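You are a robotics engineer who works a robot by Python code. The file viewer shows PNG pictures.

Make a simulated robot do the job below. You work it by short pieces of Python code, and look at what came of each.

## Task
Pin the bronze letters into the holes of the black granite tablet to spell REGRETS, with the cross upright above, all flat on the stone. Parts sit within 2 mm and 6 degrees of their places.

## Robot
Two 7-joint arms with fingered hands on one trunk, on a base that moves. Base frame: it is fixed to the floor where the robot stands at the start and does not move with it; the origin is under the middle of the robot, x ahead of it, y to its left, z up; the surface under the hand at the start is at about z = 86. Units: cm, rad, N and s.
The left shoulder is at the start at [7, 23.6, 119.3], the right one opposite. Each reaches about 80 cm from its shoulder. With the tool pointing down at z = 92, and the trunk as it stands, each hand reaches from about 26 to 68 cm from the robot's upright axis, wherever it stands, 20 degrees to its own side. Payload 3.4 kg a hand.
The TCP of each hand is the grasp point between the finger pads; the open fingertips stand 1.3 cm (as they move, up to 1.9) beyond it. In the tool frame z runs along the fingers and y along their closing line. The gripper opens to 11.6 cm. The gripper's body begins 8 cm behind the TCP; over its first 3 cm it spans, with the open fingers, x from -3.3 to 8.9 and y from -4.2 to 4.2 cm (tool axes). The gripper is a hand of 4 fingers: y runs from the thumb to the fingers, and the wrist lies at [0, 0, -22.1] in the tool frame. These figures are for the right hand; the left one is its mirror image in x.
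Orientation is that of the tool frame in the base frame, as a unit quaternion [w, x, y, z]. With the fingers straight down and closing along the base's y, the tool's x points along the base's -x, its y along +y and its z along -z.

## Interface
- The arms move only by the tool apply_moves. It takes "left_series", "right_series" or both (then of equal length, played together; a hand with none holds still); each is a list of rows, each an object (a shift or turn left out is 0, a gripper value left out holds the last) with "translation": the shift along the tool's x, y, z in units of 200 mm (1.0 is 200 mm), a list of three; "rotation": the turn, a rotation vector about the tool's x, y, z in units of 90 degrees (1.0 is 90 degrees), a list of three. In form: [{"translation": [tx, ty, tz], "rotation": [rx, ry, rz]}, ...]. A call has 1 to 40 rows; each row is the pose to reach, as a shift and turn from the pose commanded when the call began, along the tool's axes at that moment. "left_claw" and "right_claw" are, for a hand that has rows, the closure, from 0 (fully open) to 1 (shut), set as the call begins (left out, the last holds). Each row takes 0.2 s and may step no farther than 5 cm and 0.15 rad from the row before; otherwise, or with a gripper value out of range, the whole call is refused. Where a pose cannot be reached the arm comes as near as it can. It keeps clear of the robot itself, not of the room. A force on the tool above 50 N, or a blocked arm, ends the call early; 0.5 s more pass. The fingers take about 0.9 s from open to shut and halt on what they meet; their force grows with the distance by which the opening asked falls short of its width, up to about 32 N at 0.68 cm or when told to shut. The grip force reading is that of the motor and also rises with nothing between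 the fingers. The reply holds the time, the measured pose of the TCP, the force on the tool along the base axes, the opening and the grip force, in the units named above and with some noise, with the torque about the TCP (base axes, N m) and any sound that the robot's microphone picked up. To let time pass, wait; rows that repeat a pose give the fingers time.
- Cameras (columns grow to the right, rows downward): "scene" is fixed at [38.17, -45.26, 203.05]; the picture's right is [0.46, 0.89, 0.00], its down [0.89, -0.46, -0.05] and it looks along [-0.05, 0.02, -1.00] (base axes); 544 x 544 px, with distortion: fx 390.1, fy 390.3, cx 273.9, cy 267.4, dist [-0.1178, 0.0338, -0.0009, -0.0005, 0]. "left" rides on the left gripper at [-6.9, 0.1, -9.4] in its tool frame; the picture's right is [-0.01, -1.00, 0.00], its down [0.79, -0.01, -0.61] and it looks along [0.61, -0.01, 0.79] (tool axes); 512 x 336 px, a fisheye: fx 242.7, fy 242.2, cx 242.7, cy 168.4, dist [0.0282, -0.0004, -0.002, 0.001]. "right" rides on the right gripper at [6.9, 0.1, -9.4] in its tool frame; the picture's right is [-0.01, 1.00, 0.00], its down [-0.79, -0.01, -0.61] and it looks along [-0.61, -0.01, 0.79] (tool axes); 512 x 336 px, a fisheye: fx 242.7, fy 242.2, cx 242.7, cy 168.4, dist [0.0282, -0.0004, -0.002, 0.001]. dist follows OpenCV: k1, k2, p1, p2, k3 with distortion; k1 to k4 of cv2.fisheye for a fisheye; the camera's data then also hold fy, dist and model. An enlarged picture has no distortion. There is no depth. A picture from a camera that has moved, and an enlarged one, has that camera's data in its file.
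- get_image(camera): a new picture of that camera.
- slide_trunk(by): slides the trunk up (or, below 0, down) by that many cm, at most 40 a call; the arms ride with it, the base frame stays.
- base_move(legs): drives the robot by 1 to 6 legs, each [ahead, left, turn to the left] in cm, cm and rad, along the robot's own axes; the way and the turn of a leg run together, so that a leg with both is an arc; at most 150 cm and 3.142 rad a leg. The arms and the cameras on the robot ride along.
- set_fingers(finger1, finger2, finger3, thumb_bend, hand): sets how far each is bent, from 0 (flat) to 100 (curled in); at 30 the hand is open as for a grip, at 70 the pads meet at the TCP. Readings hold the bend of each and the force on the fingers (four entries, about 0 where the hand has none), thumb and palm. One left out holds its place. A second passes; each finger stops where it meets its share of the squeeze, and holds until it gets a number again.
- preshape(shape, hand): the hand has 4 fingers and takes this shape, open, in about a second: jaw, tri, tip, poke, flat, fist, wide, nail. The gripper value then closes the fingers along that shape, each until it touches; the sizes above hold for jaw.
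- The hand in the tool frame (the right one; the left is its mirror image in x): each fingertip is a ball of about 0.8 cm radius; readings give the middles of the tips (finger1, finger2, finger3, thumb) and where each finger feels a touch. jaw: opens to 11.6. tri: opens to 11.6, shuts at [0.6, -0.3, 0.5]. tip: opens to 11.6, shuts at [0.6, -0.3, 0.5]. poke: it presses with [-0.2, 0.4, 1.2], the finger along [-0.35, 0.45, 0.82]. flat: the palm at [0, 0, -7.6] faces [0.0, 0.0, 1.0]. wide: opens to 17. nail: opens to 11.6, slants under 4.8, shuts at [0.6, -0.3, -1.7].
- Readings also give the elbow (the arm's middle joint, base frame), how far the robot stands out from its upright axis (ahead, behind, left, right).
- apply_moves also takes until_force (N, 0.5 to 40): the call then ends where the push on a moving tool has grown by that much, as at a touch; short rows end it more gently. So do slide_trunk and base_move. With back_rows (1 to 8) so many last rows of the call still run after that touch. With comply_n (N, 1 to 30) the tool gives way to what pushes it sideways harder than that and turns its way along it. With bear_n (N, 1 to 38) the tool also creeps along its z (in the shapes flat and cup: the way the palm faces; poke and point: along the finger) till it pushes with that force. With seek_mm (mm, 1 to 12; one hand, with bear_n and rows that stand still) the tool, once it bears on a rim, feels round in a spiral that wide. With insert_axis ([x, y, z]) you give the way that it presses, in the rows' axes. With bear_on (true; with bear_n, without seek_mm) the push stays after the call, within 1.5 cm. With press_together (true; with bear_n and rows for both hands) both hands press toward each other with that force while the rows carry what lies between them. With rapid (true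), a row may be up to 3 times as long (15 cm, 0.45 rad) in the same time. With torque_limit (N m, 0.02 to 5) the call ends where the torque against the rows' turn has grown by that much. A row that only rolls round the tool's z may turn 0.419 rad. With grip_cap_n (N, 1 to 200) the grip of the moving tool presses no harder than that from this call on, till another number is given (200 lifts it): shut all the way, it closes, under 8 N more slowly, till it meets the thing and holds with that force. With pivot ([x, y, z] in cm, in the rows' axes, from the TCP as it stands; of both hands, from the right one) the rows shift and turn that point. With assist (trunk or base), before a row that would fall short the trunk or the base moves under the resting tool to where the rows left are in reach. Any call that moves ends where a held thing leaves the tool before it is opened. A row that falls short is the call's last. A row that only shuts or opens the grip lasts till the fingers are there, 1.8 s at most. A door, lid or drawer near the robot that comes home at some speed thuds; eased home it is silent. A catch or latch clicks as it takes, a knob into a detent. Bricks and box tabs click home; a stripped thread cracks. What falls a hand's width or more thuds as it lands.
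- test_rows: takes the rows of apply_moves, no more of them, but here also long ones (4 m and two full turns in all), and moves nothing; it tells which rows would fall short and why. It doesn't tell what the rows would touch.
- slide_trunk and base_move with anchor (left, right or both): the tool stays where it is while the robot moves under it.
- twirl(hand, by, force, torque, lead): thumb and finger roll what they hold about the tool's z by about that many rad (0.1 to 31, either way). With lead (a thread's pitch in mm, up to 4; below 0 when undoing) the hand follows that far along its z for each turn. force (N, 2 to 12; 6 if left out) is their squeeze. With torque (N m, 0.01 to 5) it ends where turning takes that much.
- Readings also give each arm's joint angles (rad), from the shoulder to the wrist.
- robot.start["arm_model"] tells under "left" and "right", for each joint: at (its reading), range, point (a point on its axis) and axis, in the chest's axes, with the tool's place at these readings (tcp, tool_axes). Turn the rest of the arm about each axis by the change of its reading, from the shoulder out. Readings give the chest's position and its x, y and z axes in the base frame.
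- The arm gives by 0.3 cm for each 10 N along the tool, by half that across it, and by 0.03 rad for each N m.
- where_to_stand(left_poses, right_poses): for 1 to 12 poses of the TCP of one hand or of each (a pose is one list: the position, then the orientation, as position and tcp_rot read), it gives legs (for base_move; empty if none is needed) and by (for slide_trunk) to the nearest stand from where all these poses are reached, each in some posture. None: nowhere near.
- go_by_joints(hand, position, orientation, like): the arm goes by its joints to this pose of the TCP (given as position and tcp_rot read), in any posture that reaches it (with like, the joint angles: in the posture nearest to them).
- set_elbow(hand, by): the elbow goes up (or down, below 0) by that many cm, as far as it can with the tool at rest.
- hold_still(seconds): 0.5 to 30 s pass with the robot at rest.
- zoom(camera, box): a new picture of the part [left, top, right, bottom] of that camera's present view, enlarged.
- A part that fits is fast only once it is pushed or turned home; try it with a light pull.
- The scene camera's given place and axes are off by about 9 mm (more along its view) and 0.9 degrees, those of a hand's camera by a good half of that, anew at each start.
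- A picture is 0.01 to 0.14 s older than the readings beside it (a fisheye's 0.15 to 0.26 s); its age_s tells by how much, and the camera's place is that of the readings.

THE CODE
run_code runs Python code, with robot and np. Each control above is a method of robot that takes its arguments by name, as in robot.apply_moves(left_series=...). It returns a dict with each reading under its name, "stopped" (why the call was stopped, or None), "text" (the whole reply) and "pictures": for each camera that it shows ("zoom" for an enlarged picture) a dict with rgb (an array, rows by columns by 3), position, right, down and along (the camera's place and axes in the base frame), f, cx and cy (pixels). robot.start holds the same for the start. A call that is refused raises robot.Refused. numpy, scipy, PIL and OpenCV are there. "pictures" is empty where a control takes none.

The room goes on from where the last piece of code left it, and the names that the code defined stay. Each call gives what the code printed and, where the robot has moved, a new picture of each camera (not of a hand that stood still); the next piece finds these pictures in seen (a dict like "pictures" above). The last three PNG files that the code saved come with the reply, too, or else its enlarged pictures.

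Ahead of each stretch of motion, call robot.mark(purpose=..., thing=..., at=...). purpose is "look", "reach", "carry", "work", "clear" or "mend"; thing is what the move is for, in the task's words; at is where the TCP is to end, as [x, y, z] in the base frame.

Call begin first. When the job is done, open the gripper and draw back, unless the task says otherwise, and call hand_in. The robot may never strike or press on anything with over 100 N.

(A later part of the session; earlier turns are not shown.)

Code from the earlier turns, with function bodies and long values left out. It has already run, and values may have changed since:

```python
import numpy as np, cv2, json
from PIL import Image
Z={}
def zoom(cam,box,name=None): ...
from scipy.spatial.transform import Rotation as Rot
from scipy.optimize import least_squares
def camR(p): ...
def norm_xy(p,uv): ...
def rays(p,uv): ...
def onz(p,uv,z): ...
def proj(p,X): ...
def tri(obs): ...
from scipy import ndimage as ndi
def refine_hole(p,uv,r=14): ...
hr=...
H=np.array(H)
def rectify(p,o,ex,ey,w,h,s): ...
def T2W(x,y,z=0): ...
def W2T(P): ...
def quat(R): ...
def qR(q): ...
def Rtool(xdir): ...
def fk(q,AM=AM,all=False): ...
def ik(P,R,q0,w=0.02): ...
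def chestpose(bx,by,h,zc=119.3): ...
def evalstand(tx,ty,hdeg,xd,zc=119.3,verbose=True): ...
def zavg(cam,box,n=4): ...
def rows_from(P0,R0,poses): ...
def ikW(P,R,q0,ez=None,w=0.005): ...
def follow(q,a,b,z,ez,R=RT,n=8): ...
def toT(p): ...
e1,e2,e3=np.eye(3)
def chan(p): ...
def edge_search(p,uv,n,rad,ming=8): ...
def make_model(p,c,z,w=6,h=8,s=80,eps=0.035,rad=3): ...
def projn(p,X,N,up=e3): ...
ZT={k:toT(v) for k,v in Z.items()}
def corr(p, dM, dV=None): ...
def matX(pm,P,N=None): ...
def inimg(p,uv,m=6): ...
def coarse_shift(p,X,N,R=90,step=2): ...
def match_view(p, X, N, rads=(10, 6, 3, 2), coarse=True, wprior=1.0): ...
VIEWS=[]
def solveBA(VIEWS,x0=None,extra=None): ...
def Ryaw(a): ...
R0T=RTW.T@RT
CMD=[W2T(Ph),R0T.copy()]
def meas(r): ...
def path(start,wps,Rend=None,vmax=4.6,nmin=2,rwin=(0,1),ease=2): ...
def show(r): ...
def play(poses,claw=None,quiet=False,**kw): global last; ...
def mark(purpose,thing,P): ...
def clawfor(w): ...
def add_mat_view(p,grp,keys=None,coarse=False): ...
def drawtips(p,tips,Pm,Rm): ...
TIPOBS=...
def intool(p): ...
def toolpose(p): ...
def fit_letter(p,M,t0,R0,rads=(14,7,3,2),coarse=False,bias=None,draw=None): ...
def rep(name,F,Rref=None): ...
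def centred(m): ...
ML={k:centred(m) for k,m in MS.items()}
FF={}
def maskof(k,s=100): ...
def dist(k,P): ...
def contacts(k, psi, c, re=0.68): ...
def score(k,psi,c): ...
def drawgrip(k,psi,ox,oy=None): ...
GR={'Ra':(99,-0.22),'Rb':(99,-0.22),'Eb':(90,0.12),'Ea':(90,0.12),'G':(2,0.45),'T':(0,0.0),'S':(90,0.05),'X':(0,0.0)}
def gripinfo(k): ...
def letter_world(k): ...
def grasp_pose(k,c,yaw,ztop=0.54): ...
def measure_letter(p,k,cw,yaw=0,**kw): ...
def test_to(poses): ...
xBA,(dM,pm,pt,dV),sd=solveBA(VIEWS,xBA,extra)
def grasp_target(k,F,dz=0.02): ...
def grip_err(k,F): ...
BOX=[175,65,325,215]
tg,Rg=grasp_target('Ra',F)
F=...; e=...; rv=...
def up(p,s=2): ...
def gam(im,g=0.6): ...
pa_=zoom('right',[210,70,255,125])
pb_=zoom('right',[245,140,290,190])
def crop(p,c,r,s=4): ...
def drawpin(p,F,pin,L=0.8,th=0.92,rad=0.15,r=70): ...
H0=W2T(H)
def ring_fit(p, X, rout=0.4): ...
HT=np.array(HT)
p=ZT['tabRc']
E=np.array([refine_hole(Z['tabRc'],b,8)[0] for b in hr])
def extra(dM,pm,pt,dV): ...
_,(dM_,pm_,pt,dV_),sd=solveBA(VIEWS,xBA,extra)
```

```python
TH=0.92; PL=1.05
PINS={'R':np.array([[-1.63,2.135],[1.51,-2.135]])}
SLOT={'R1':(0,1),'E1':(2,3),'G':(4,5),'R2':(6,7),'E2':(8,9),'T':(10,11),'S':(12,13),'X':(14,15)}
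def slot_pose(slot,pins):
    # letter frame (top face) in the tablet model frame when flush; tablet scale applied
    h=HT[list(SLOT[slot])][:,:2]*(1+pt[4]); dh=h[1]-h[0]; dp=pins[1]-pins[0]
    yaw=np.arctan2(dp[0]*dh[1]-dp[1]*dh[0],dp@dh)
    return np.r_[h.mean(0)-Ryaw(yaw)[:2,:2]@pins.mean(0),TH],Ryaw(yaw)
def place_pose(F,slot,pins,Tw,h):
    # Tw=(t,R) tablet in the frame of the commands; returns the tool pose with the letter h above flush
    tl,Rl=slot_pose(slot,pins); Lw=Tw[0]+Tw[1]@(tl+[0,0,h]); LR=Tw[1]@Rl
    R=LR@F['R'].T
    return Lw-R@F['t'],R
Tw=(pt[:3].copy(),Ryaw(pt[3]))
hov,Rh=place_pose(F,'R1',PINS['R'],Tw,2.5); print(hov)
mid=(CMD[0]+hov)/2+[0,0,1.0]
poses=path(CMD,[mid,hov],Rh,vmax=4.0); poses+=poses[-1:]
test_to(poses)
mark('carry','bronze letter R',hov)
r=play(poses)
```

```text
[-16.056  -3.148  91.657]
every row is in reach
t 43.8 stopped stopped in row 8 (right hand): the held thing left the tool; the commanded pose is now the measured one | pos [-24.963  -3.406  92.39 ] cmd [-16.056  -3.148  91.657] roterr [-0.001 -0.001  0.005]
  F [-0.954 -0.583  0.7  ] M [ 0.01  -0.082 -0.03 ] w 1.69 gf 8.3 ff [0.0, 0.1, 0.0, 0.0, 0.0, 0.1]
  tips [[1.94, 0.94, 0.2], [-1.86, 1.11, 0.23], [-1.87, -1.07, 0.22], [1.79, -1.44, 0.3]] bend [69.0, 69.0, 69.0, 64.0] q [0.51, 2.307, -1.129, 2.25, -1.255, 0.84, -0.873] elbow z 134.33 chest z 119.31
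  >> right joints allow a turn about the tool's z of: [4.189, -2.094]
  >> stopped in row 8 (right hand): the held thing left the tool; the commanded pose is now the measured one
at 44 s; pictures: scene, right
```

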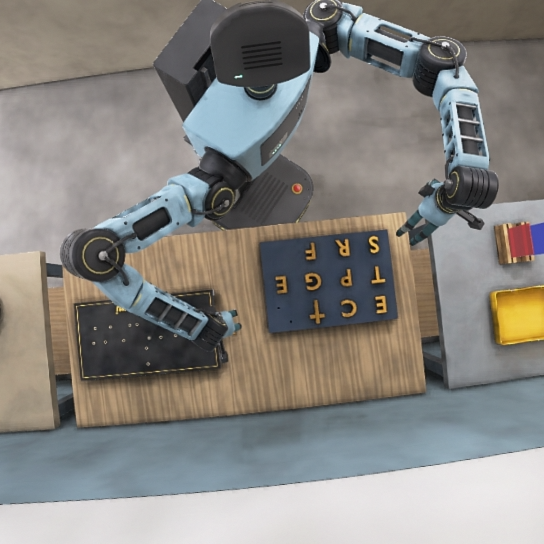

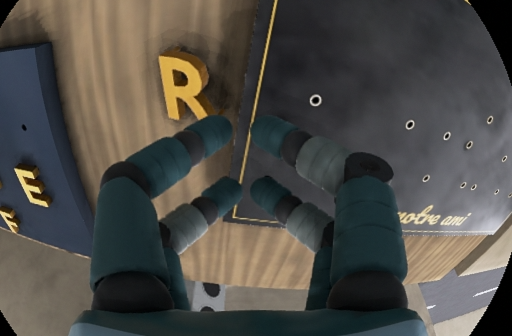

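```python
print(r['text'])
Pt,Rt=toolpose(r['pictures']['right'] if 'right' in r['pictures'] else seen['right']); CMD[0],CMD[1]=Pt.copy(),Rt.copy()
r=robot.hold_still(seconds=0.5); show(r)
Z['d1']=zoom('right',[140,30,240,135]); Z['d2']=zoom('right',[260,60,512,230]); Z['d3']=zoom('scene',[200,290,290,380])
```

```text
time: 43.8
left_position: [37.53, -6.98, 115.86]
left_tcp_rot: [-0.002, -0.252, 0.968, 0.001]
left_contact_force: [0.4, 0.6, 0.0]
left_moment: [-0.02, -0.02, -0.01]
left_grip_width: 11.59
left_gripper_force: 0.1
left_shape: jaw
left_bend: [30.0, 30.0, 30.0, 30.0]
left_finger forces: [0.0, 0.0, 0.1, 0.1, 0.0, 0.1]
left_fingertips: [[-1.93, 6.59, 0.47], [1.87, 6.62, 0.49], [1.93, -6.62, 0.48], [-1.93, -6.63, 0.47]]
left_joint angles: [1.84, 0.113, -1.323, 1.157, -1.426, 1.927, -0.466]
left_elbow: [11.82, 6.29, 127.19]
right_position: [39.23, -61.29, 92.39]
right_tcp_rot: [-0.008, 0.995, -0.104, -0.002]
right_contact_force: [-0.2, 1.1, 0.7]
right_moment: [-0.08, 0.02, -0.03]
right_grip_width: 1.69
right_gripper_force: 8.3
right_shape: jaw
right_bend: [69.0, 69.0, 69.0, 64.0]
right_finger forces: [0.0, 0.1, 0.0, 0.0, 0.0, 0.1]
right_fingertips: [[1.94, 0.94, 0.2], [-1.86, 1.11, 0.23], [-1.87, -1.07, 0.22], [1.79, -1.44, 0.3]]
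right_joint angles: [0.51, 2.307, -1.129, 2.25, -1.255, 0.84, -0.873]
right_elbow: [17.06, -70.49, 134.33]
right joints allow a turn about the tool's z of: [4.189, -2.094]
trunk travel left (down, up): [-69.9, 24.1]
robot x, y, heading: [-4.76, -30.72, 0.509]
stands out: [58.5, 26.3, 30.9, 55.7]
chest position: [-4.86, -30.7, 119.31]
chest axes: [[0.8727, 0.4882, -0.003], [-0.4882, 0.8727, 0.0015], [0.0033, 0.0002, 1.0]]
stopped in row 8 (right hand): the held thing left the tool; the commanded pose is now the measured one
t 44.4 stopped None | pos [-24.88   -3.621  92.46 ] cmd [-24.895  -3.48   92.305] roterr [0.008 0.007 0.003]
  F [-0.199 -1.149 -0.9  ] M [-0.005  0.041 -0.01 ] w 1.91 gf 0.0 ff [0.1, 0.1, 0.0, 0.0, 0.0, 0.0]
  tips [[1.9, 1.68, 0.32], [-1.9, 1.63, 0.48], [-1.94, -1.7, 0.38], [1.8, -1.78, 0.54]] bend [64.0, 64.0, 64.0, 63.0] q [0.513, 2.314, -1.134, 2.258, -1.26, 0.827, -0.871] elbow z 134.46 chest z 119.18
at 44 s; pictures: scene, 152_zoom.png, 153_zoom.png, 154_zoom.png
```

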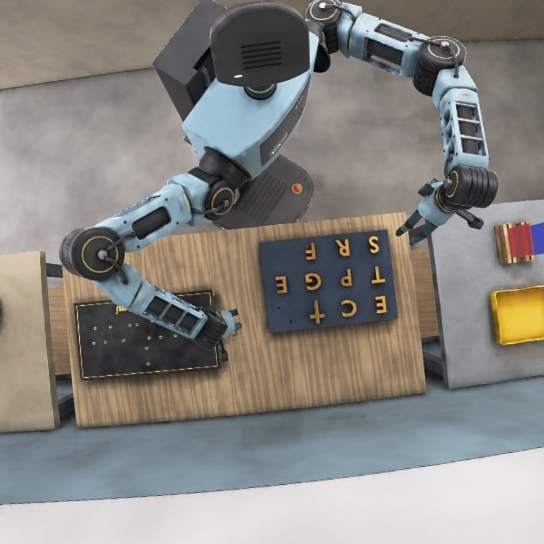

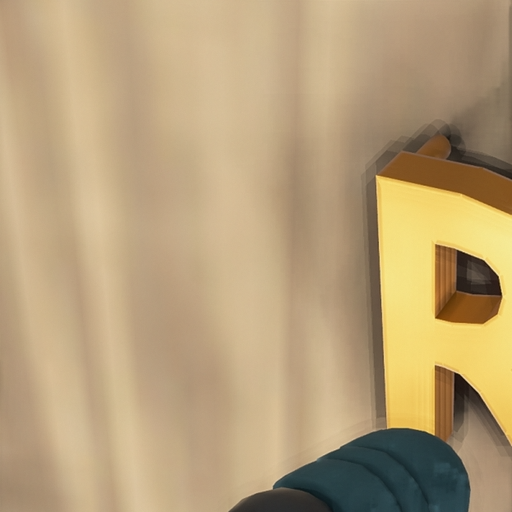

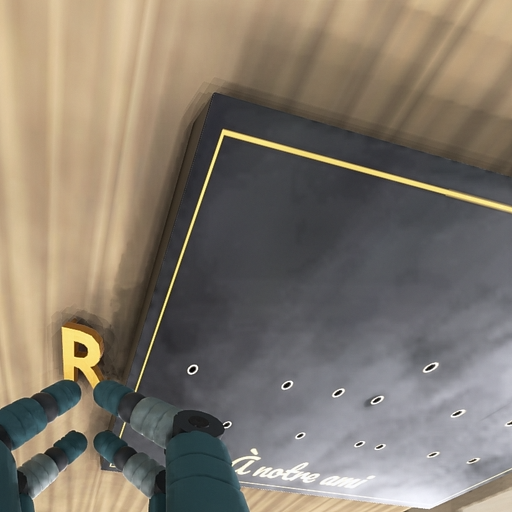

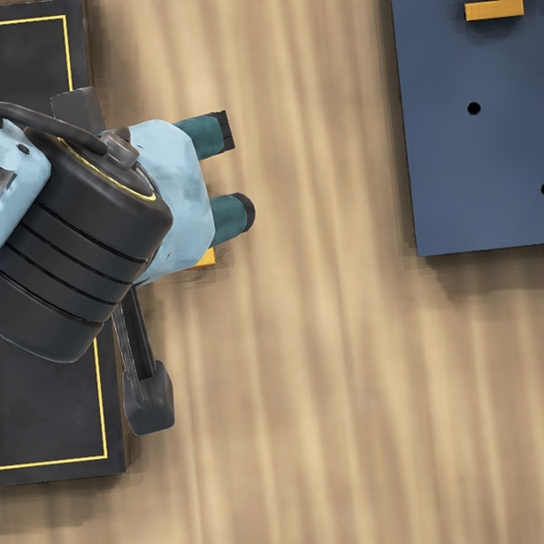

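```python
Z['d4']=zoom('right',[190,35,290,140]); p=Z['d4']
g_=robot.get_image(camera='right')['pictures']['right']
Pt,Rt=toolpose(p); q=intool(p)
Image.fromarray(np.hstack([cv2.resize(g_['rgb'],None,fx=1.5238,fy=1.5238)[:512],p['rgb']])).save('a.png')
def tab_obs(p,Tw,ids=None,tolr=0.06):
    # Tw in the tool frame; returns ids and measured ring centres (image points)
    q=intool(p); out=[]
    for i in (range(16) if ids is None else ids):
        X=Tw[0]+Tw[1]@(HT[i]*(1+pt[4])); uv=proj(q,X)
        if ((X-q['position'])@q['along'])<=0 or not inimg(q,uv,8)[0]: continue
        # work in the tablet frame
        qt=dict(q); qt['position']=Tw[1].T@(q['position']-Tw[0]); qt['right'],qt['down'],qt['along']=(Tw[1].T@camR(q)).T
        c0=HT[i]*(1+pt[4]); im=rectify(qt,c0,e1,e2,3,3,40).astype(np.float32).min(2)
        yy,xx=np.mgrid[-24:25,-24:25]/40.; rr=np.hypot(xx,yy); tpl=(np.exp(-((rr-0.315)/0.06)**2)-0.3*(rr<0.22)).astype(np.float32)
        cc=cv2.matchTemplate(im,tpl,cv2.TM_CCOEFF_NORMED); j=np.unravel_index(np.argmax(cc),cc.shape)
        if cc[j]<0.55: continue
        c1=c0+[(j[1]+24+.5)/40-1.5,1.5-(j[0]+24+.5)/40,0]
        c,rad,res=ring_fit(qt,c1)
        uv=proj(qt,c)
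        if abs(rad-0.317)<tolr and res<0.015 and inimg(q,uv,6)[0]: out.append((i,uv[0],rad,res,cc[j]))
    return out
Twt=(Rt.T@(pt[:3]-Pt),Rt.T@Ryaw(pt[3]))
Z['d5']=zoom('right',[320,70,512,220])
ob=tab_obs(Z['d5'],Twt)
for o_ in ob: print(o_)
```

```text
(0, array([182.531, 380.285]), np.float64(0.3163753682885653), np.float64(0.0033090285311121737), np.float32(0.957677))
(2, array([217.942, 437.19 ]), np.float64(0.31400243881793766), np.float64(0.00842371131347247), np.float32(0.7342645))
(3, array([279.816, 396.449]), np.float64(0.32403838049863576), np.float64(0.0027938530506248505), np.float32(0.91149557))
(4, array([332.584, 404.45 ]), np.float64(0.3256532547309402), np.float64(0.0039025321295234616), np.float32(0.8754324))
(5, array([293.414, 448.522]), np.float64(0.32772098819915435), np.float64(0.005240742611274357), np.float32(0.8262142))
(6, array([372.619, 411.862]), np.float64(0.3227262921632576), np.float64(0.004095876750656563), np.float32(0.82510626))
(7, array([354.411, 457.01 ]), np.float64(0.33926808070934517), np.float64(0.009513395246992074), np.float32(0.75641793))
(8, array([375.415, 460.11 ]), np.float64(0.33755689602397626), np.float64(0.010050936764640944), np.float32(0.7518541))
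(9, array([455.509, 425.591]), np.float64(0.3414864621842467), np.float64(0.005071537646524488), np.float32(0.72593576))
(12, array([471.164, 474.297]), np.float64(0.3505139555722208), np.float64(0.01245735214229124), np.float32(0.67006886))
(14, array([427.595, 378.275]), np.float64(0.32420319009759246), np.float64(0.0034331244446287323), np.float32(0.8885045))
at 44 s; pictures: a.png
```

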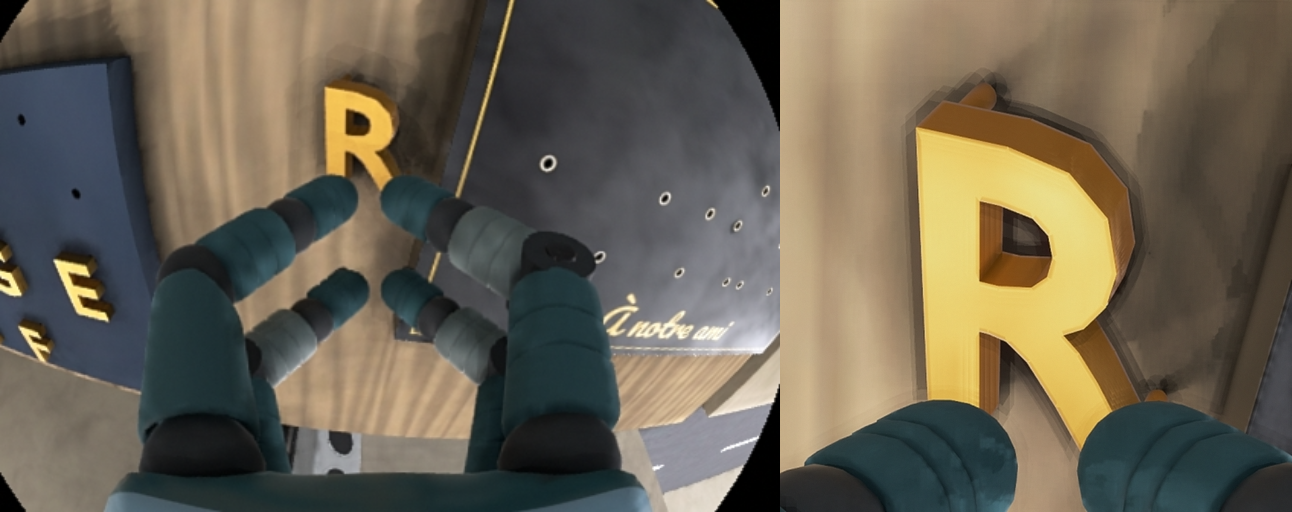

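```python
VIEWS.append(dict(p=toT(Z['d5']),grp=6,obj='tab',P=HT[[o_[0] for o_ in ob]],E=np.array([o_[1] for o_ in ob])))
xB2,(dM_,pm_,pt,dV_),sd=solveBA(VIEWS,xBA,extra); print(dM_,pm_,pt,sd[2],dV_[6])
# initial pose of the fallen R from hand-picked corners
p=Z['d4']; q=intool(p)
obj=np.array([[-1.89,2.385,0],[-0.97,1.58,0],[-0.97,0.4,0],[-0.97,-0.42,0],[0.97,0.95,0],[0.39,-0.13,0],[0.2,2.21,0]])
img=np.array([[918,128],[980,203],[980,284],[980,331],[1114,277],[1066,337],[1074,172]])-[780,0]
s=least_squares(lambda a:(proj(q,obj@(Rot.from_rotvec(a[3:]).as_matrix()@FF['r22a']['R']).T+a[:3])-img).ravel(),[2,0,4.5,0,0,0]); print(s.x,np.abs(s.fun).max())
F=fit_letter(p,ML['Ra'],s.x[:3],Rot.from_rotvec(s.x[3:]).as_matrix()@FF['r22a']['R'],draw=True); Pt,Rt=toolpose(p); rep('fallen',F,Rt.T)
LW=Pt+Rt@F['t']; LR=Rt@F['R']; print(LW,LR)
for nm,v in (('pinA tip',[-1.63,2.135,-TH-PL+0.17]),('pinB tip',[1.51,-2.135,-TH-PL+0.17]),('foot',[-1.89,-2.385,-TH]),('legtip',[1.89,-2.385,0]),('bowl',[0.97,1,0])): print(nm,LW+LR@v)
print('tablet left edge x',pt[0]-21.35*0.986,'top z',pt[2])
Image.fromarray(F['im']).save('a.png')
```

```text
[-0.271 -0.223 -0.319  0.002  0.006 -0.004] [-56.11  -12.341  88.664   0.     -0.015] [-0.888 -1.469 87.797  0.    -0.013] [0.122 0.132 0.127 0.004 0.003] [ 0.044 -0.006 -0.003  0.     0.     0.001]
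[ 1.853 -0.261  4.982 -0.268  0.152 -0.04 ] 3.0810627014566307
fallen t [ 1.926 -0.247  4.791] rot(letter axes, deg) [ 13.395 -16.84    3.357] b -0.005 n 174 rms 0.17 good 1.00
[-25.415  -1.73   87.73 ] [[ 0.956 -0.091 -0.28 ]
 [ 0.023  0.971 -0.237]
 [ 0.294  0.22   0.93 ]]
pinA tip [-26.663   0.732  86.046]
pinB tip [-23.273  -3.343  86.03 ]
foot [-26.746  -3.873  85.795]
legtip [-23.392  -4.003  87.761]
bowl [-24.579  -0.736  88.235]
tablet left edge x -21.93887447796198 top z 87.79692811585396
at 44 s; pictures: a.png
```

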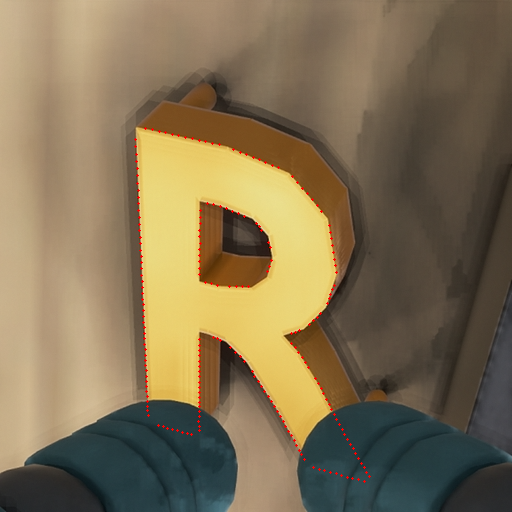

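```python
ps=toT(zavg('scene',[80,295,170,385],2))
for i in (9,11,13,15):
    c,rad,res=ring_fit(ps,np.r_[HT[i][:2],88]); print(i,c[:2]-HT[i][:2],round(res,3))
Pt,Rt=toolpose(Z['d4']); Pm,Rm=meas(r); print(Pt,Pm)
CMD[0],CMD[1]=Pt.copy(),Rt.copy(); FD=F
GR['Ra']=GR['Rb']=(99,-0.36)
psi,gc,s_,a_=gripinfo('Ra'); print(gc,s_,a_)
ux=np.array([np.cos(psi),np.sin(psi),0]); uy=np.array([np.sin(psi),-np.cos(psi),0]); gc3=np.r_[gc,0]
BL=gc3+1.88*ux-s_[3]*uy+[0,0,-0.12]; BR=gc3+1.88*ux+s_[0]*uy+[0,0,-0.52]
def phase1(LW,LR,pitch,tipz=0.68):
    y=LR@(BR-BL); y/=np.linalg.norm(y); z=-e3+y*y[2]; z/=np.linalg.norm(z); x=np.cross(y,z)
    R=np.array([x,y,z]).T@Rot.from_euler('y',-np.radians(pitch)).as_matrix()
    mid=LW+LR@(gc3+1.88*ux+[0,0,0]); mid=LW+LR@((BL+BR)/2)
    return mid-R@np.array([1.88,0.02,tipz]),R
P1,R1=phase1(LW,LR,15); print(P1,R1)
def finger_pts(P,R,ys,tipz=0.68):
    out=[]
    for (sx,sy),yv in zip(((1,1),(-1,1),(-1,-1),(1,-1)),ys):
        c=np.array([1.88*sx,sy*yv,tipz]); nails=[P+R@(c+[dx,sy*0.42,0.92]) for dx in (-0.55,0.55)]
        out.append(np.r_[P+R@c,min(n_[2] for n_ in nails),max(n_[0] for n_ in nails)])
    return np.array(out)
print(finger_pts(P1,R1,[2.6,3.3,3.3,2.6]))
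hov1=P1-R1[:,2]*2.6
test_to([(hov1,R1),(P1,R1),(np.array([-28,-2,88.2]),Ryaw(psi)@R0T),(np.array([-28,-2,92]),Ryaw(psi)@R0T),(np.array([-16,-3,91.5]),Ryaw(psi)@R0T),(np.array([-16,-3,89]),Ryaw(psi)@R0T)])
print(hov1,CMD[0])
```

```text
9 [-0.  0.] 0.003
11 [-0.  0.] 0.002
13 [-0.  0.] 0.004
15 [-0.005  0.011] 0.006
[-24.754  -3.597  92.505] [-24.88   -3.621  92.46 ]
[-0.275 -0.408] [2.055 2.415 2.485 1.985] [  7.181  24.688 -21.972   9.   ]
[-25.913  -1.918  88.703] [[-0.137  0.953  0.271]
 [ 0.958  0.197 -0.208]
 [-0.252  0.231 -0.94 ]]
[[-23.51    0.255  88.191  87.286 -22.785]
 [-22.327  -3.209  89.3    88.394 -21.602]
 [-28.615  -4.512  87.774  86.674 -28.69 ]
 [-28.464  -0.771  86.989  85.889 -28.539]]
every row is in reach
[-26.618  -1.377  91.146] [-24.754  -3.597  92.505]
at 44 s; pictures: scene, 159_zoom.png, 160_zoom.png
```

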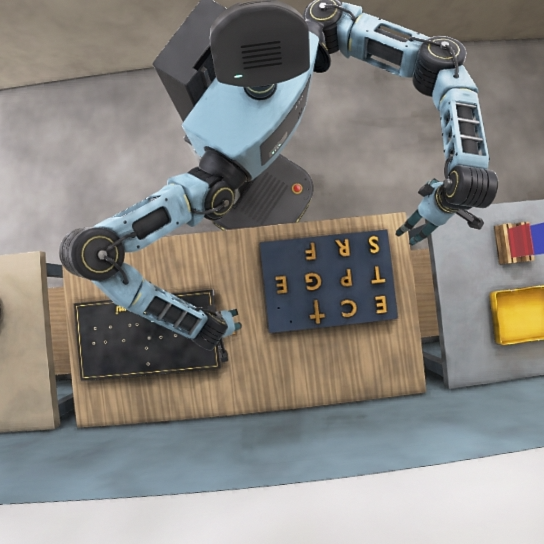

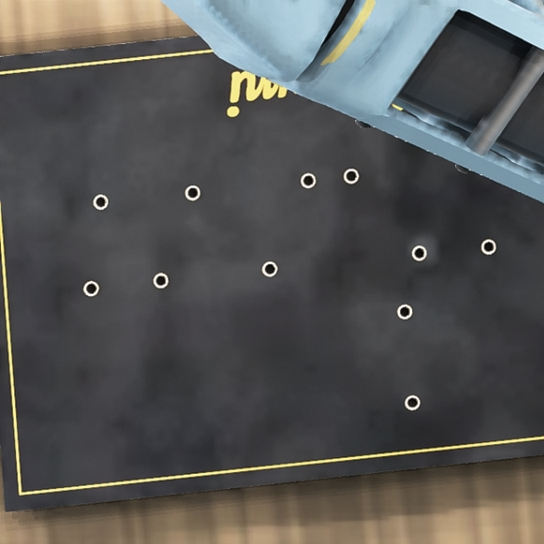

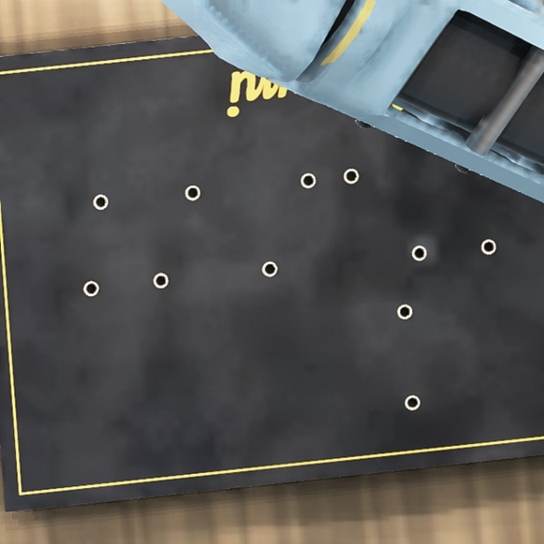

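```python
P1,R1=phase1(LW,LR,10); hov1=P1-R1[:,2]*2.4
print(finger_pts(hov1,R1,[2.6,3.3,3.3,2.6]))
mark('mend','bronze letter R',P1)
r=play(path(CMD,[hov1],R1,vmax=1.0,ease=1),quiet=True)
r=robot.set_fingers(finger1=57,finger2=52,finger3=52,thumb_bend=57,hand='right'); show(r)
Z['d6']=zoom('right',[175,45,325,195]); p=Z['d6']
F=fit_letter(p,ML['Ra'],CMD[1].T@(LW-CMD[0]),CMD[1].T@LR,coarse=True,draw=True); Pt,Rt=toolpose(p); rep('fallen',F,Rt.T); print(Pt+Rt@F['t'],CMD[0]+CMD[1]@F['t'],LW)
Image.fromarray(F['im']).save('a.png')
```

```text
[[-24.13    0.552  90.491  89.614 -23.404]
 [-22.86   -2.966  91.288  90.411 -22.134]
 [-29.147  -4.269  89.762  88.691 -29.222]
 [-29.084  -0.474  89.289  88.217 -29.158]]
t 47.4 stopped None | pos [-26.58   -1.748  90.74 ] cmd [-26.481  -1.705  90.859] roterr [-0.     0.    -0.003]
  F [ 0.56   0.216 -0.1  ] M [0.   0.   0.01] w 4.17 gf 0.2 ff [0.1, 0.0, 0.1, 0.0, 0.0, 0.0]
  tips [[1.95, 2.83, 0.5], [-1.89, 2.93, 0.48], [-1.85, -3.13, 0.53], [1.74, -2.74, 0.49]] bend [56.0, 55.0, 54.0, 56.0] q [0.229, 2.004, -0.747, 2.046, -1.382, 1.248, -0.668] elbow z 129.27 chest z 119.22
fallen t [0.242 0.409 3.249] rot(letter axes, deg) [ 13.338 -16.86    3.489] b -0.005 n 217 rms 0.14 good 1.00
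[-25.303  -1.772  87.878] [-25.291  -1.791  87.8  ] [-25.415  -1.73   87.73 ]
at 47 s; pictures: scene, right, a.png
```

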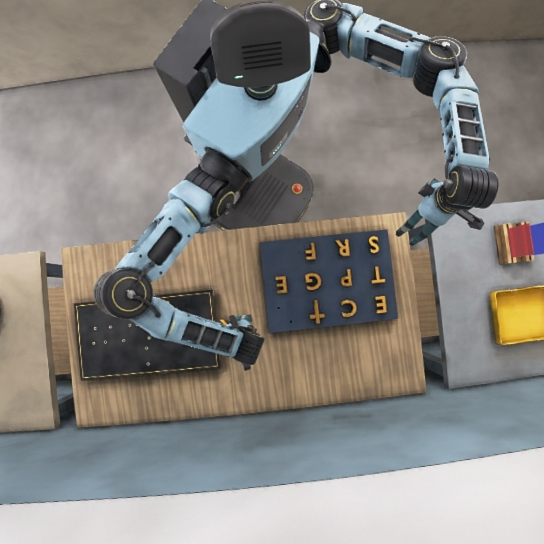

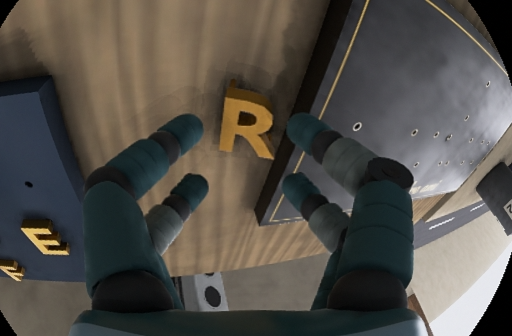

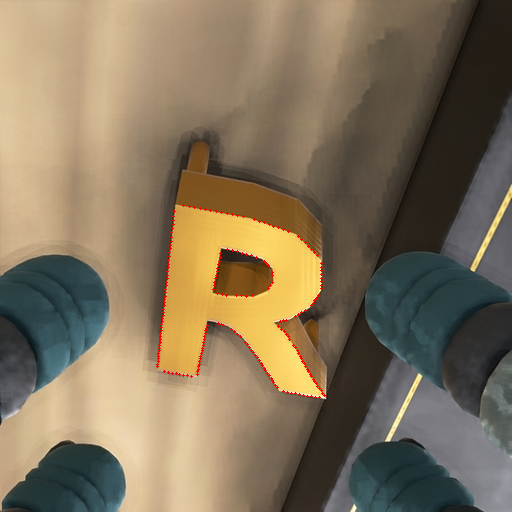

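```python
LWc=CMD[0]+CMD[1]@F['t']; LRc=CMD[1]@F['R']
P1,R1=phase1(LWc,LRc,10,tipz=0.62); P1=P1+R1[:,1]*0.1
print(finger_pts(P1,R1,[2.83,3.0,3.2,2.74],0.62)[:,2:],'table',(LWc+LRc@[-1.89,-2.385,-TH])[2],(LWc+LRc@[-1.63,2.135,-TH-PL+0.17])[2]-0.17)
mark('mend','bronze letter R',P1)
r=play([(P1-R1[:,2]*d,R1) for d in (1.8,1.1,0.5,0.15,0,0)])
Z['d7']=zoom('right',BOX); F=fit_letter(Z['d7'],ML['Ra'],R1.T@(LWc-P1),R1.T@LRc,coarse=True); rep('R',F,R1.T)
print('contact balls in tool',F['t']+F['R']@BL,F['t']+F['R']@BR)
```

```text
[[ 88.348  87.474 -22.349]
 [ 89.023  88.149 -21.576]
 [ 87.557  86.484 -28.27 ]
 [ 87.031  85.959 -28.444]] table 85.85988787663577 85.93595943612605
t 48.7 stopped None | pos [-25.765  -2.108  88.6  ] cmd [-25.629  -2.053  88.59 ] roterr [-0.005 -0.002 -0.006]
  F [0.229 0.517 0.6  ] M [-0.019 -0.007 -0.02 ] w 4.17 gf 0.1 ff [0.0, 0.1, 0.1, 0.0, 0.0, 0.0]
  tips [[1.95, 2.83, 0.5], [-1.89, 3.43, 0.53], [-1.87, -3.35, 0.47], [1.74, -2.74, 0.49]] bend [56.0, 52.0, 52.0, 56.0] q [0.195, 1.974, -0.782, 2.035, -1.428, 1.203, -0.654] elbow z 128.09 chest z 119.22
  >> right joints allow a turn about the tool's z of: [3.665, -2.269]
R t [0.313 0.183 1.023] rot(letter axes, deg) [ 13.627 -16.888   3.686] b -0.006 n 215 rms 0.14 good 1.00
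contact balls in tool [ 1.852 -2.117  0.815] [1.864 1.942 0.826]
at 49 s; pictures: scene, right, 168_zoom.png
```

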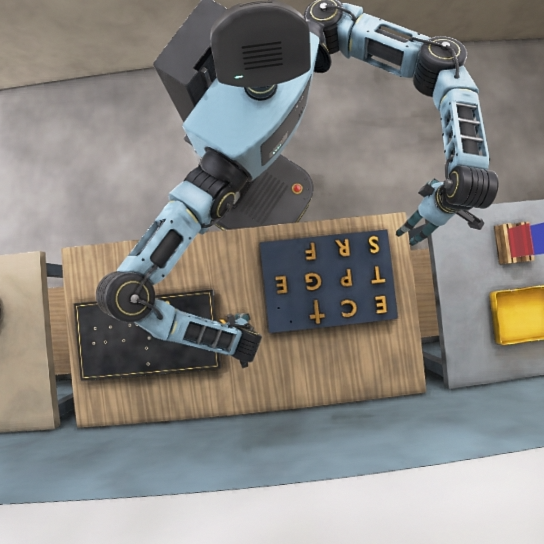

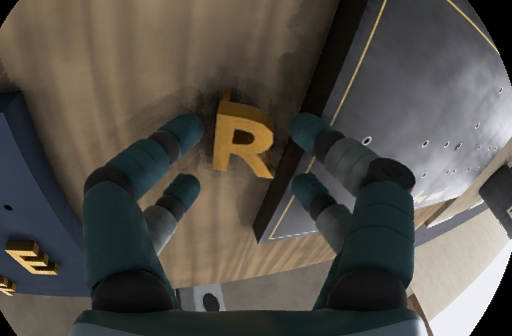

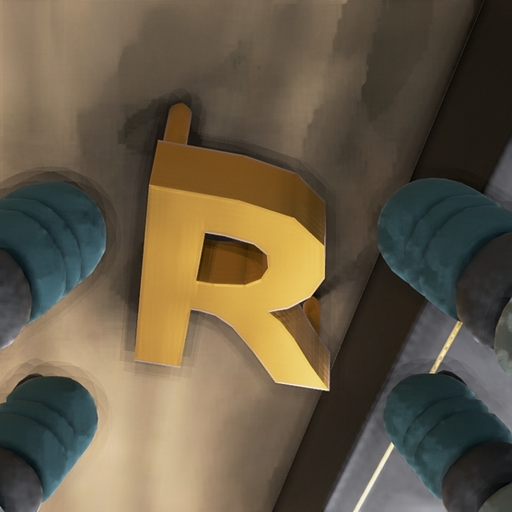

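```python
P1b=P1+R1[:,2]*0.2
r=play([(P1b,R1)]*3,grip_cap_n=10)
Z['d8']=zoom('right',BOX); F=fit_letter(Z['d8'],ML['Ra'],F['t'],F['R'],coarse=True)
bl,br=F['t']+F['R']@BL,F['t']+F['R']@BR; print('contact balls in tool',bl,br)
if abs(bl[2]-0.62)<0.1 and max(r['right_finger forces'][:3]+r['right_finger forces'][4:5])<0.4:
    r=robot.set_fingers(finger1=68,thumb_bend=68,hand='right'); show(r)
    Z['d9']=zoom('right',BOX); F=fit_letter(Z['d9'],ML['Ra'],F['t'],F['R'],coarse=True); rep('R',F,R1.T)
    print('contact balls in tool',F['t']+F['R']@BL,F['t']+F['R']@BR)
```

```text
t 49.4 stopped None | pos [-25.678  -1.946  88.54 ] cmd [-25.576  -2.077  88.398] roterr [-0.005 -0.002 -0.006]
  F [0.659 0.791 0.8  ] M [0.028 0.011 0.03 ] w 4.15 gf 1.1 ff [0.0, 0.0, 0.0, 0.0, 1.2, 0.1]
  tips [[1.95, 2.83, 0.5], [-1.89, 3.43, 0.53], [-1.87, -3.35, 0.47], [1.74, -2.74, 0.49]] bend [56.0, 52.0, 52.0, 56.0] q [0.194, 1.97, -0.785, 2.033, -1.431, 1.196, -0.656] elbow z 128.09 chest z 119.22
  >> right_touch: [-, -, -, [2.32, -3.1, 1.36]]
  >> right joints allow a turn about the tool's z of: [3.665, -2.269]
contact balls in tool [ 1.812 -2.12   0.485] [1.821 1.94  0.493]
at 49 s; pictures: scene, 171_zoom.png
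```

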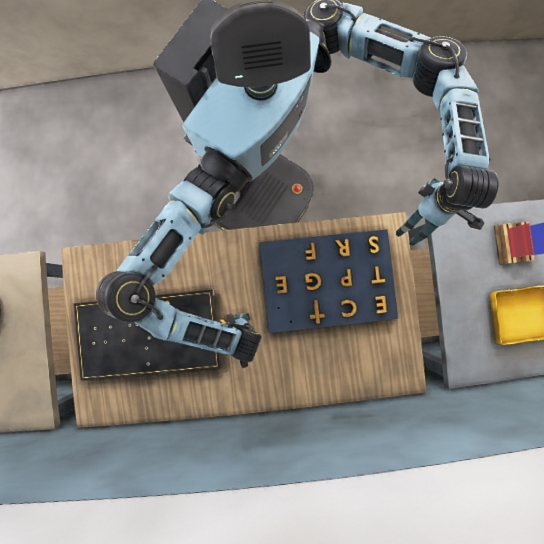

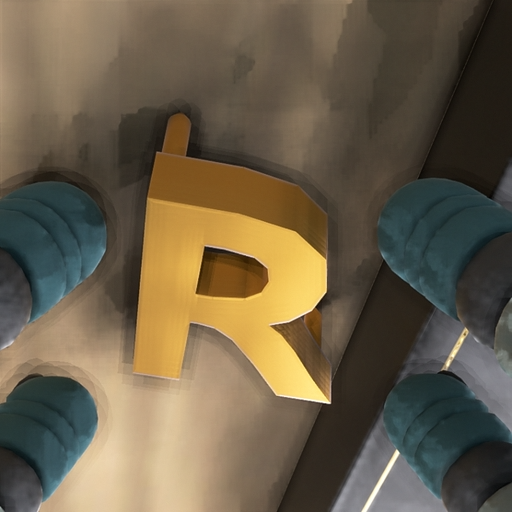

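```python
P1b=P1+R1[:,2]*0.07
r=play([(P1b,R1)]*2)
if max(r['right_finger forces'][:3]+r['right_finger forces'][4:5])<0.4:
    r=robot.set_fingers(finger1=68,thumb_bend=68,hand='right'); show(r)
    Z['d9']=zoom('right',BOX); F=fit_letter(Z['d9'],ML['Ra'],F['t'],F['R'],coarse=True); rep('R',F,R1.T)
    print('contact balls in tool',F['t']+F['R']@BL,F['t']+F['R']@BR)
```

```text
t 49.9 stopped None | pos [-25.682  -1.99   88.56 ] cmd [-25.61   -2.062  88.523] roterr [-0.005 -0.002 -0.006]
  F [-0.009  0.854  0.3  ] M [-0.004  0.009  0.02 ] w 4.22 gf 0.1 ff [0.0, 0.0, 0.1, 0.0, 0.2, 0.1]
  tips [[1.95, 2.83, 0.5], [-1.89, 3.43, 0.53], [-1.87, -3.35, 0.47], [1.89, -2.94, 0.49]] bend [56.0, 52.0, 52.0, 56.0] q [0.194, 1.972, -0.785, 2.035, -1.431, 1.197, -0.654] elbow z 128.09 chest z 119.22
  >> right joints allow a turn about the tool's z of: [3.665, -2.269]
t 51.3 stopped None | pos [-25.713  -1.992  88.51 ] cmd [-25.61   -2.062  88.523] roterr [-0.005 -0.002 -0.006]
  F [-0.935  1.032  0.2  ] M [ 0.032  0.001 -0.04 ] w 2.52 gf 2.5 ff [2.5, 0.0, 0.0, 0.1, 2.7, 0.0]
  tips [[1.95, 2.23, 0.52], [-1.89, 3.43, 0.53], [-1.87, -3.35, 0.47], [1.83, -1.88, 0.66]] bend [60.0, 52.0, 52.0, 66.0] q [0.194, 1.97, -0.784, 2.037, -1.433, 1.199, -0.653] elbow z 128.09 chest z 119.22
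  >> right_touch: [[1.84, 1.5, 0.7], -, -, [1.72, -1.13, 0.73]]
R t [0.317 0.378 0.73 ] rot(letter axes, deg) [ 12.598 -16.058   2.591] b -0.006 n 214 rms 0.17 good 1.00
contact balls in tool [ 1.889 -1.898  0.497] [1.848 2.16  0.597]
at 51 s; pictures: scene, right, 175_zoom.png
```

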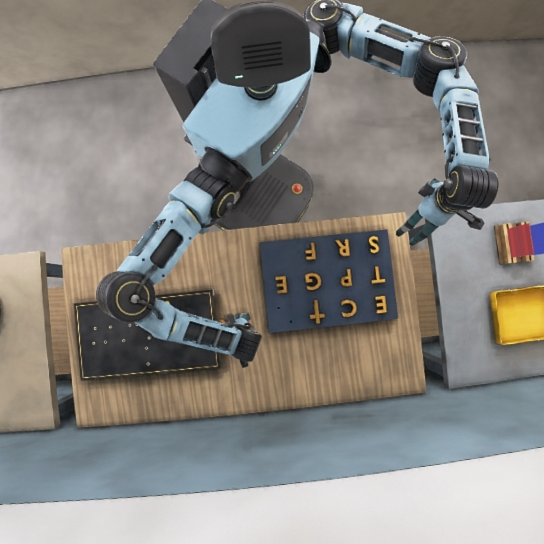

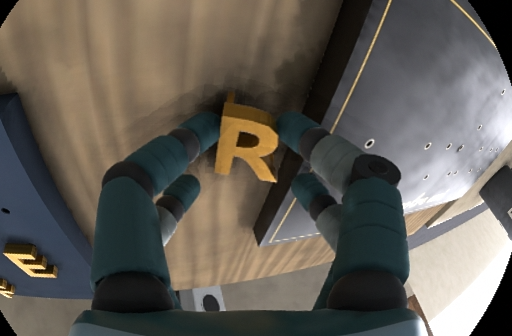

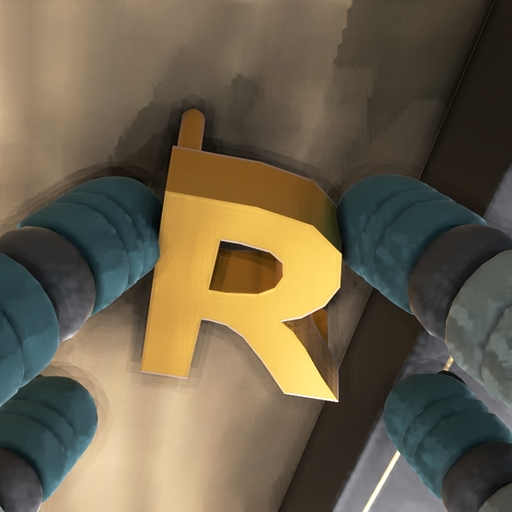

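```python
r=robot.set_fingers(finger1=76,thumb_bend=76,hand='right'); show(r)
Z['d10']=zoom('right',BOX); F=fit_letter(Z['d10'],ML['Ra'],F['t'],F['R'],coarse=True); rep('R',F,R1.T)
print('contact balls in tool',F['t']+F['R']@BL,F['t']+F['R']@BR)
def tips_in_letter(F,r):
    return (np.array(r['right_fingertips'])+[0,0.02,0.1]-F['t'])@F['R']
print(tips_in_letter(F,r))
```

```text
t 52.3 stopped None | pos [-25.685  -1.981  88.48 ] cmd [-25.61   -2.062  88.523] roterr [-0.005 -0.002 -0.006]
  F [-0.114 -0.259  0.   ] M [-0.007  0.019 -0.02 ] w 2.4 gf 5.4 ff [5.6, 0.0, 0.0, 0.0, 5.5, 0.1]
  tips [[1.9, 2.47, 0.7], [-1.89, 3.43, 0.53], [-1.87, -3.35, 0.47], [1.81, -1.51, 0.56]] bend [59.0, 52.0, 52.0, 67.0] q [0.194, 1.97, -0.784, 2.037, -1.433, 1.199, -0.653] elbow z 128.09 chest z 119.22
  >> right_touch: [[1.82, 1.81, 0.72], -, -, [1.76, -0.9, 0.65]]
R t [0.295 0.698 0.734] rot(letter axes, deg) [ 11.555 -13.325   2.216] b -0.005 n 212 rms 0.16 good 0.99
contact balls in tool [ 1.854 -1.575  0.401] [1.84  2.474 0.704]
[[ 1.469  1.799 -0.631]
 [ 3.1   -1.492  0.72 ]
 [-3.567 -2.698  0.969]
 [-2.43   1.03  -0.353]]
at 52 s; pictures: scene, 178_zoom.png
```

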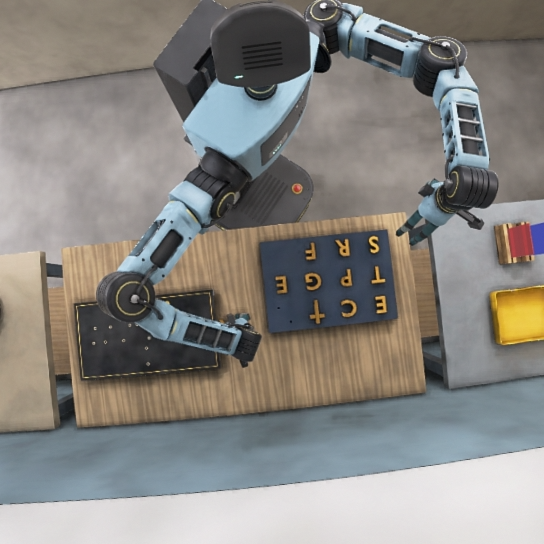

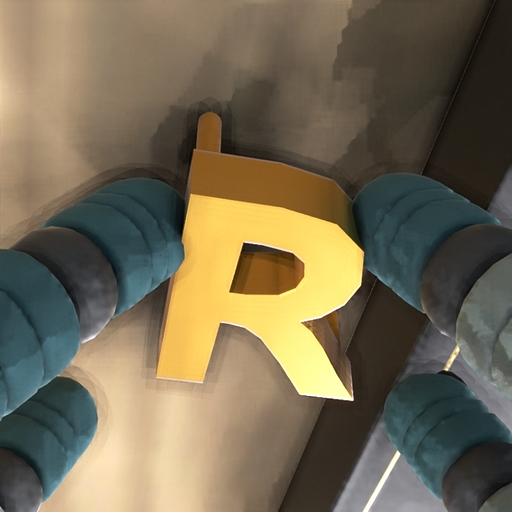

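```python
tl=tips_in_letter(F,r); tt=np.array(r['right_fingertips'])+[0,0.02,0.1]
midT=(tt[0]+tt[3])/2; midL=(tl[0]+tl[3])/2; ax=(tt[0]-tt[3])/np.linalg.norm(tt[0]-tt[3])
def far_depth(a):
    Rn=Rot.from_rotvec(ax*a).as_matrix()@F['R']; return ((tt[[1,2]]-midT)@Rn+midL),Rn
from scipy.optimize import brentq
a_=brentq(lambda a:far_depth(a)[0][:,2].mean()+0.45,-0.8,0.8); fd,Rn=far_depth(a_); print(np.degrees(a_),fd)
midW=CMD[0]+CMD[1]@midT; print('mid now',midW,'level height',85.9+TH+PL+midL[2])
Rend=Ryaw(0.02)@Rn.T; print(np.degrees(Rot.from_matrix(Rend@(Ryaw(psi)@R0T).T).as_rotvec()))
midE=np.array([midW[0]-1.5,midW[1],85.9+TH+PL+midL[2]+0.1])
rv=Rot.from_matrix(CMD[1].T@Rend).as_rotvec(); poses=[]
for st,sr in zip([.12,.35,.6,.82,.95,1,1,1,1,1],[0,.05,.15,.3,.5,.7,.88,1,1,1]):
    R=CMD[1]@Rot.from_rotvec(rv*sr).as_matrix(); m_=midW+(midE-midW)*[st,st,sr]; poses.append((m_-R@midT,R))
    print(finger_pts(*poses[-1],[2.47,3.43,3.35,1.51],0.62)[:,3:].ravel())
test_to(poses)
mark('mend','bronze letter R',poses[-1][0])
r=play(poses)
Z['d11']=zoom('right',BOX); F=fit_letter(Z['d11'],ML['Ra'],midT-Rn@midL,Rn,coarse=True); rep('R',F,CMD[1].T); print(tips_in_letter(F,r))
```

```text
-20.387588172791553 [[ 3.062 -1.776 -0.6  ]
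 [-3.616 -2.91  -0.3  ]]
mid now [-25.244  -0.247  87.629] level height 87.37778913711944
[1.21  2.263 1.916]
[ 87.322 -22.853  88.184 -21.329  86.382 -28.574  86.183 -27.436]
[ 87.285 -23.2    88.098 -21.662  86.397 -28.934  86.209 -27.8  ]
[ 87.21  -23.581  87.925 -22.018  86.427 -29.339  86.262 -28.212]
[ 87.099 -23.925  87.666 -22.33   86.475 -29.712  86.345 -28.594]
[ 86.952 -24.147  87.32  -22.521  86.543 -29.961  86.461 -28.854]
[ 86.809 -24.259  86.975 -22.613  86.615 -30.087  86.581 -28.987]
[ 86.679 -24.3    86.662 -22.647  86.68  -30.13   86.69  -29.034]
[ 86.57  -24.332  86.432 -22.68   86.701 -30.157  86.74  -29.062]
[ 86.57  -24.332  86.432 -22.68   86.701 -30.157  86.74  -29.062]
[ 86.57  -24.332  86.432 -22.68   86.701 -30.157  86.74  -29.062]
every row is in reach
t 54.4 stopped None | pos [-26.927  -2.236  88.18 ] cmd [-26.855  -2.178  88.173] roterr [-0.002 -0.003  0.   ]
  F [ 0.331 -0.301  0.8  ] M [-0.035  0.008 -0.02 ] w 2.39 gf 5.9 ff [5.7, 0.0, 0.0, 0.0, 5.5, 0.0]
  tips [[1.9, 2.47, 0.7], [-1.89, 3.43, 0.53], [-1.87, -3.35, 0.47], [1.81, -1.51, 0.56]] bend [59.0, 52.0, 52.0, 67.0] q [0.368, 2.164, -1.087, 2.189, -1.382, 0.717, -0.773] elbow z 131.97 chest z 119.22
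  >> right_touch: [[1.84, 1.83, 0.71], -, -, [1.76, -0.94, 0.56]]
  >> right joints allow a turn about the tool's z of: [4.712, -2.269]
R t [0.371 0.7   0.233] rot(letter axes, deg) [1.637 0.137 1.689] b -0.006 n 211 rms 0.16 good 1.00
[[ 1.5    1.791 -0.636]
 [ 3.059 -1.795 -0.499]
 [-3.63  -2.858 -0.182]
 [-2.406  1.068 -0.345]]
at 54 s; pictures: scene, right, 182_zoom.png
```

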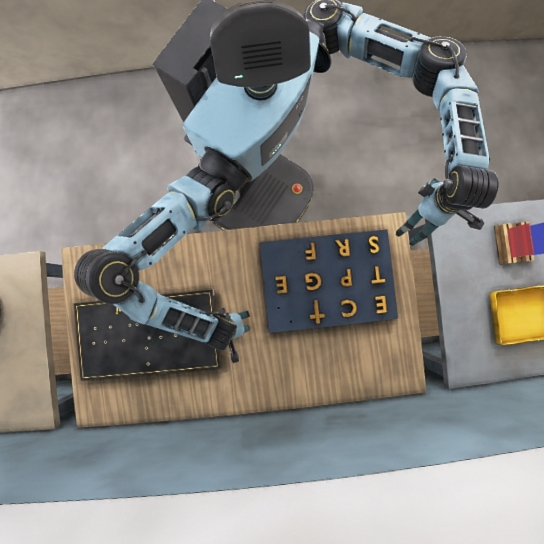

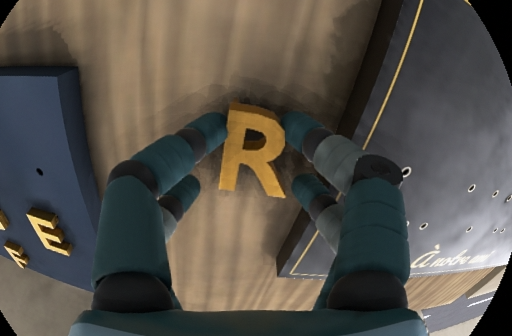

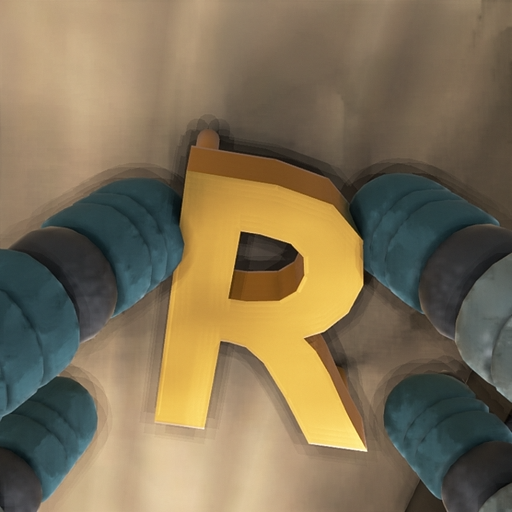

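```python
r=robot.set_fingers(finger2=76,finger3=76,hand='right'); show(r)
Z['d12']=zoom('right',BOX); F=fit_letter(Z['d12'],ML['Ra'],F['t'],F['R'],coarse=True); rep('R',F,CMD[1].T); print(tips_in_letter(F,r))
```

```text
t 55.4 stopped None | pos [-26.964  -2.197  88.18 ] cmd [-26.855  -2.178  88.173] roterr [-0.002 -0.003  0.   ]
  F [ 0.268 -0.969 -1.   ] M [-0.017 -0.039 -0.02 ] w 2.39 gf 8.2 ff [5.4, 2.8, 2.2, 0.1, 6.2, 0.0]
  tips [[1.9, 2.47, 0.7], [-1.95, 2.56, 0.39], [-1.96, -2.27, 0.35], [1.91, -1.51, 0.54]] bend [59.0, 58.0, 60.0, 67.0] q [0.368, 2.162, -1.084, 2.189, -1.381, 0.721, -0.773] elbow z 131.97 chest z 119.22
  >> right_touch: [[1.82, 1.75, 0.62], [-2.13, 1.86, 0.42], [-1.58, -1.71, 0.32], [1.68, -1.08, 0.61]]
R t [0.347 0.612 0.233] rot(letter axes, deg) [ 1.606 -0.257 -0.815] b -0.006 n 210 rms 0.20 good 1.00
[[ 1.497  1.896 -0.649]
 [ 2.38  -1.853 -0.348]
 [-2.342 -2.841 -0.09 ]
 [-2.391  1.101 -0.31 ]]
at 55 s; pictures: scene, 185_zoom.png
```

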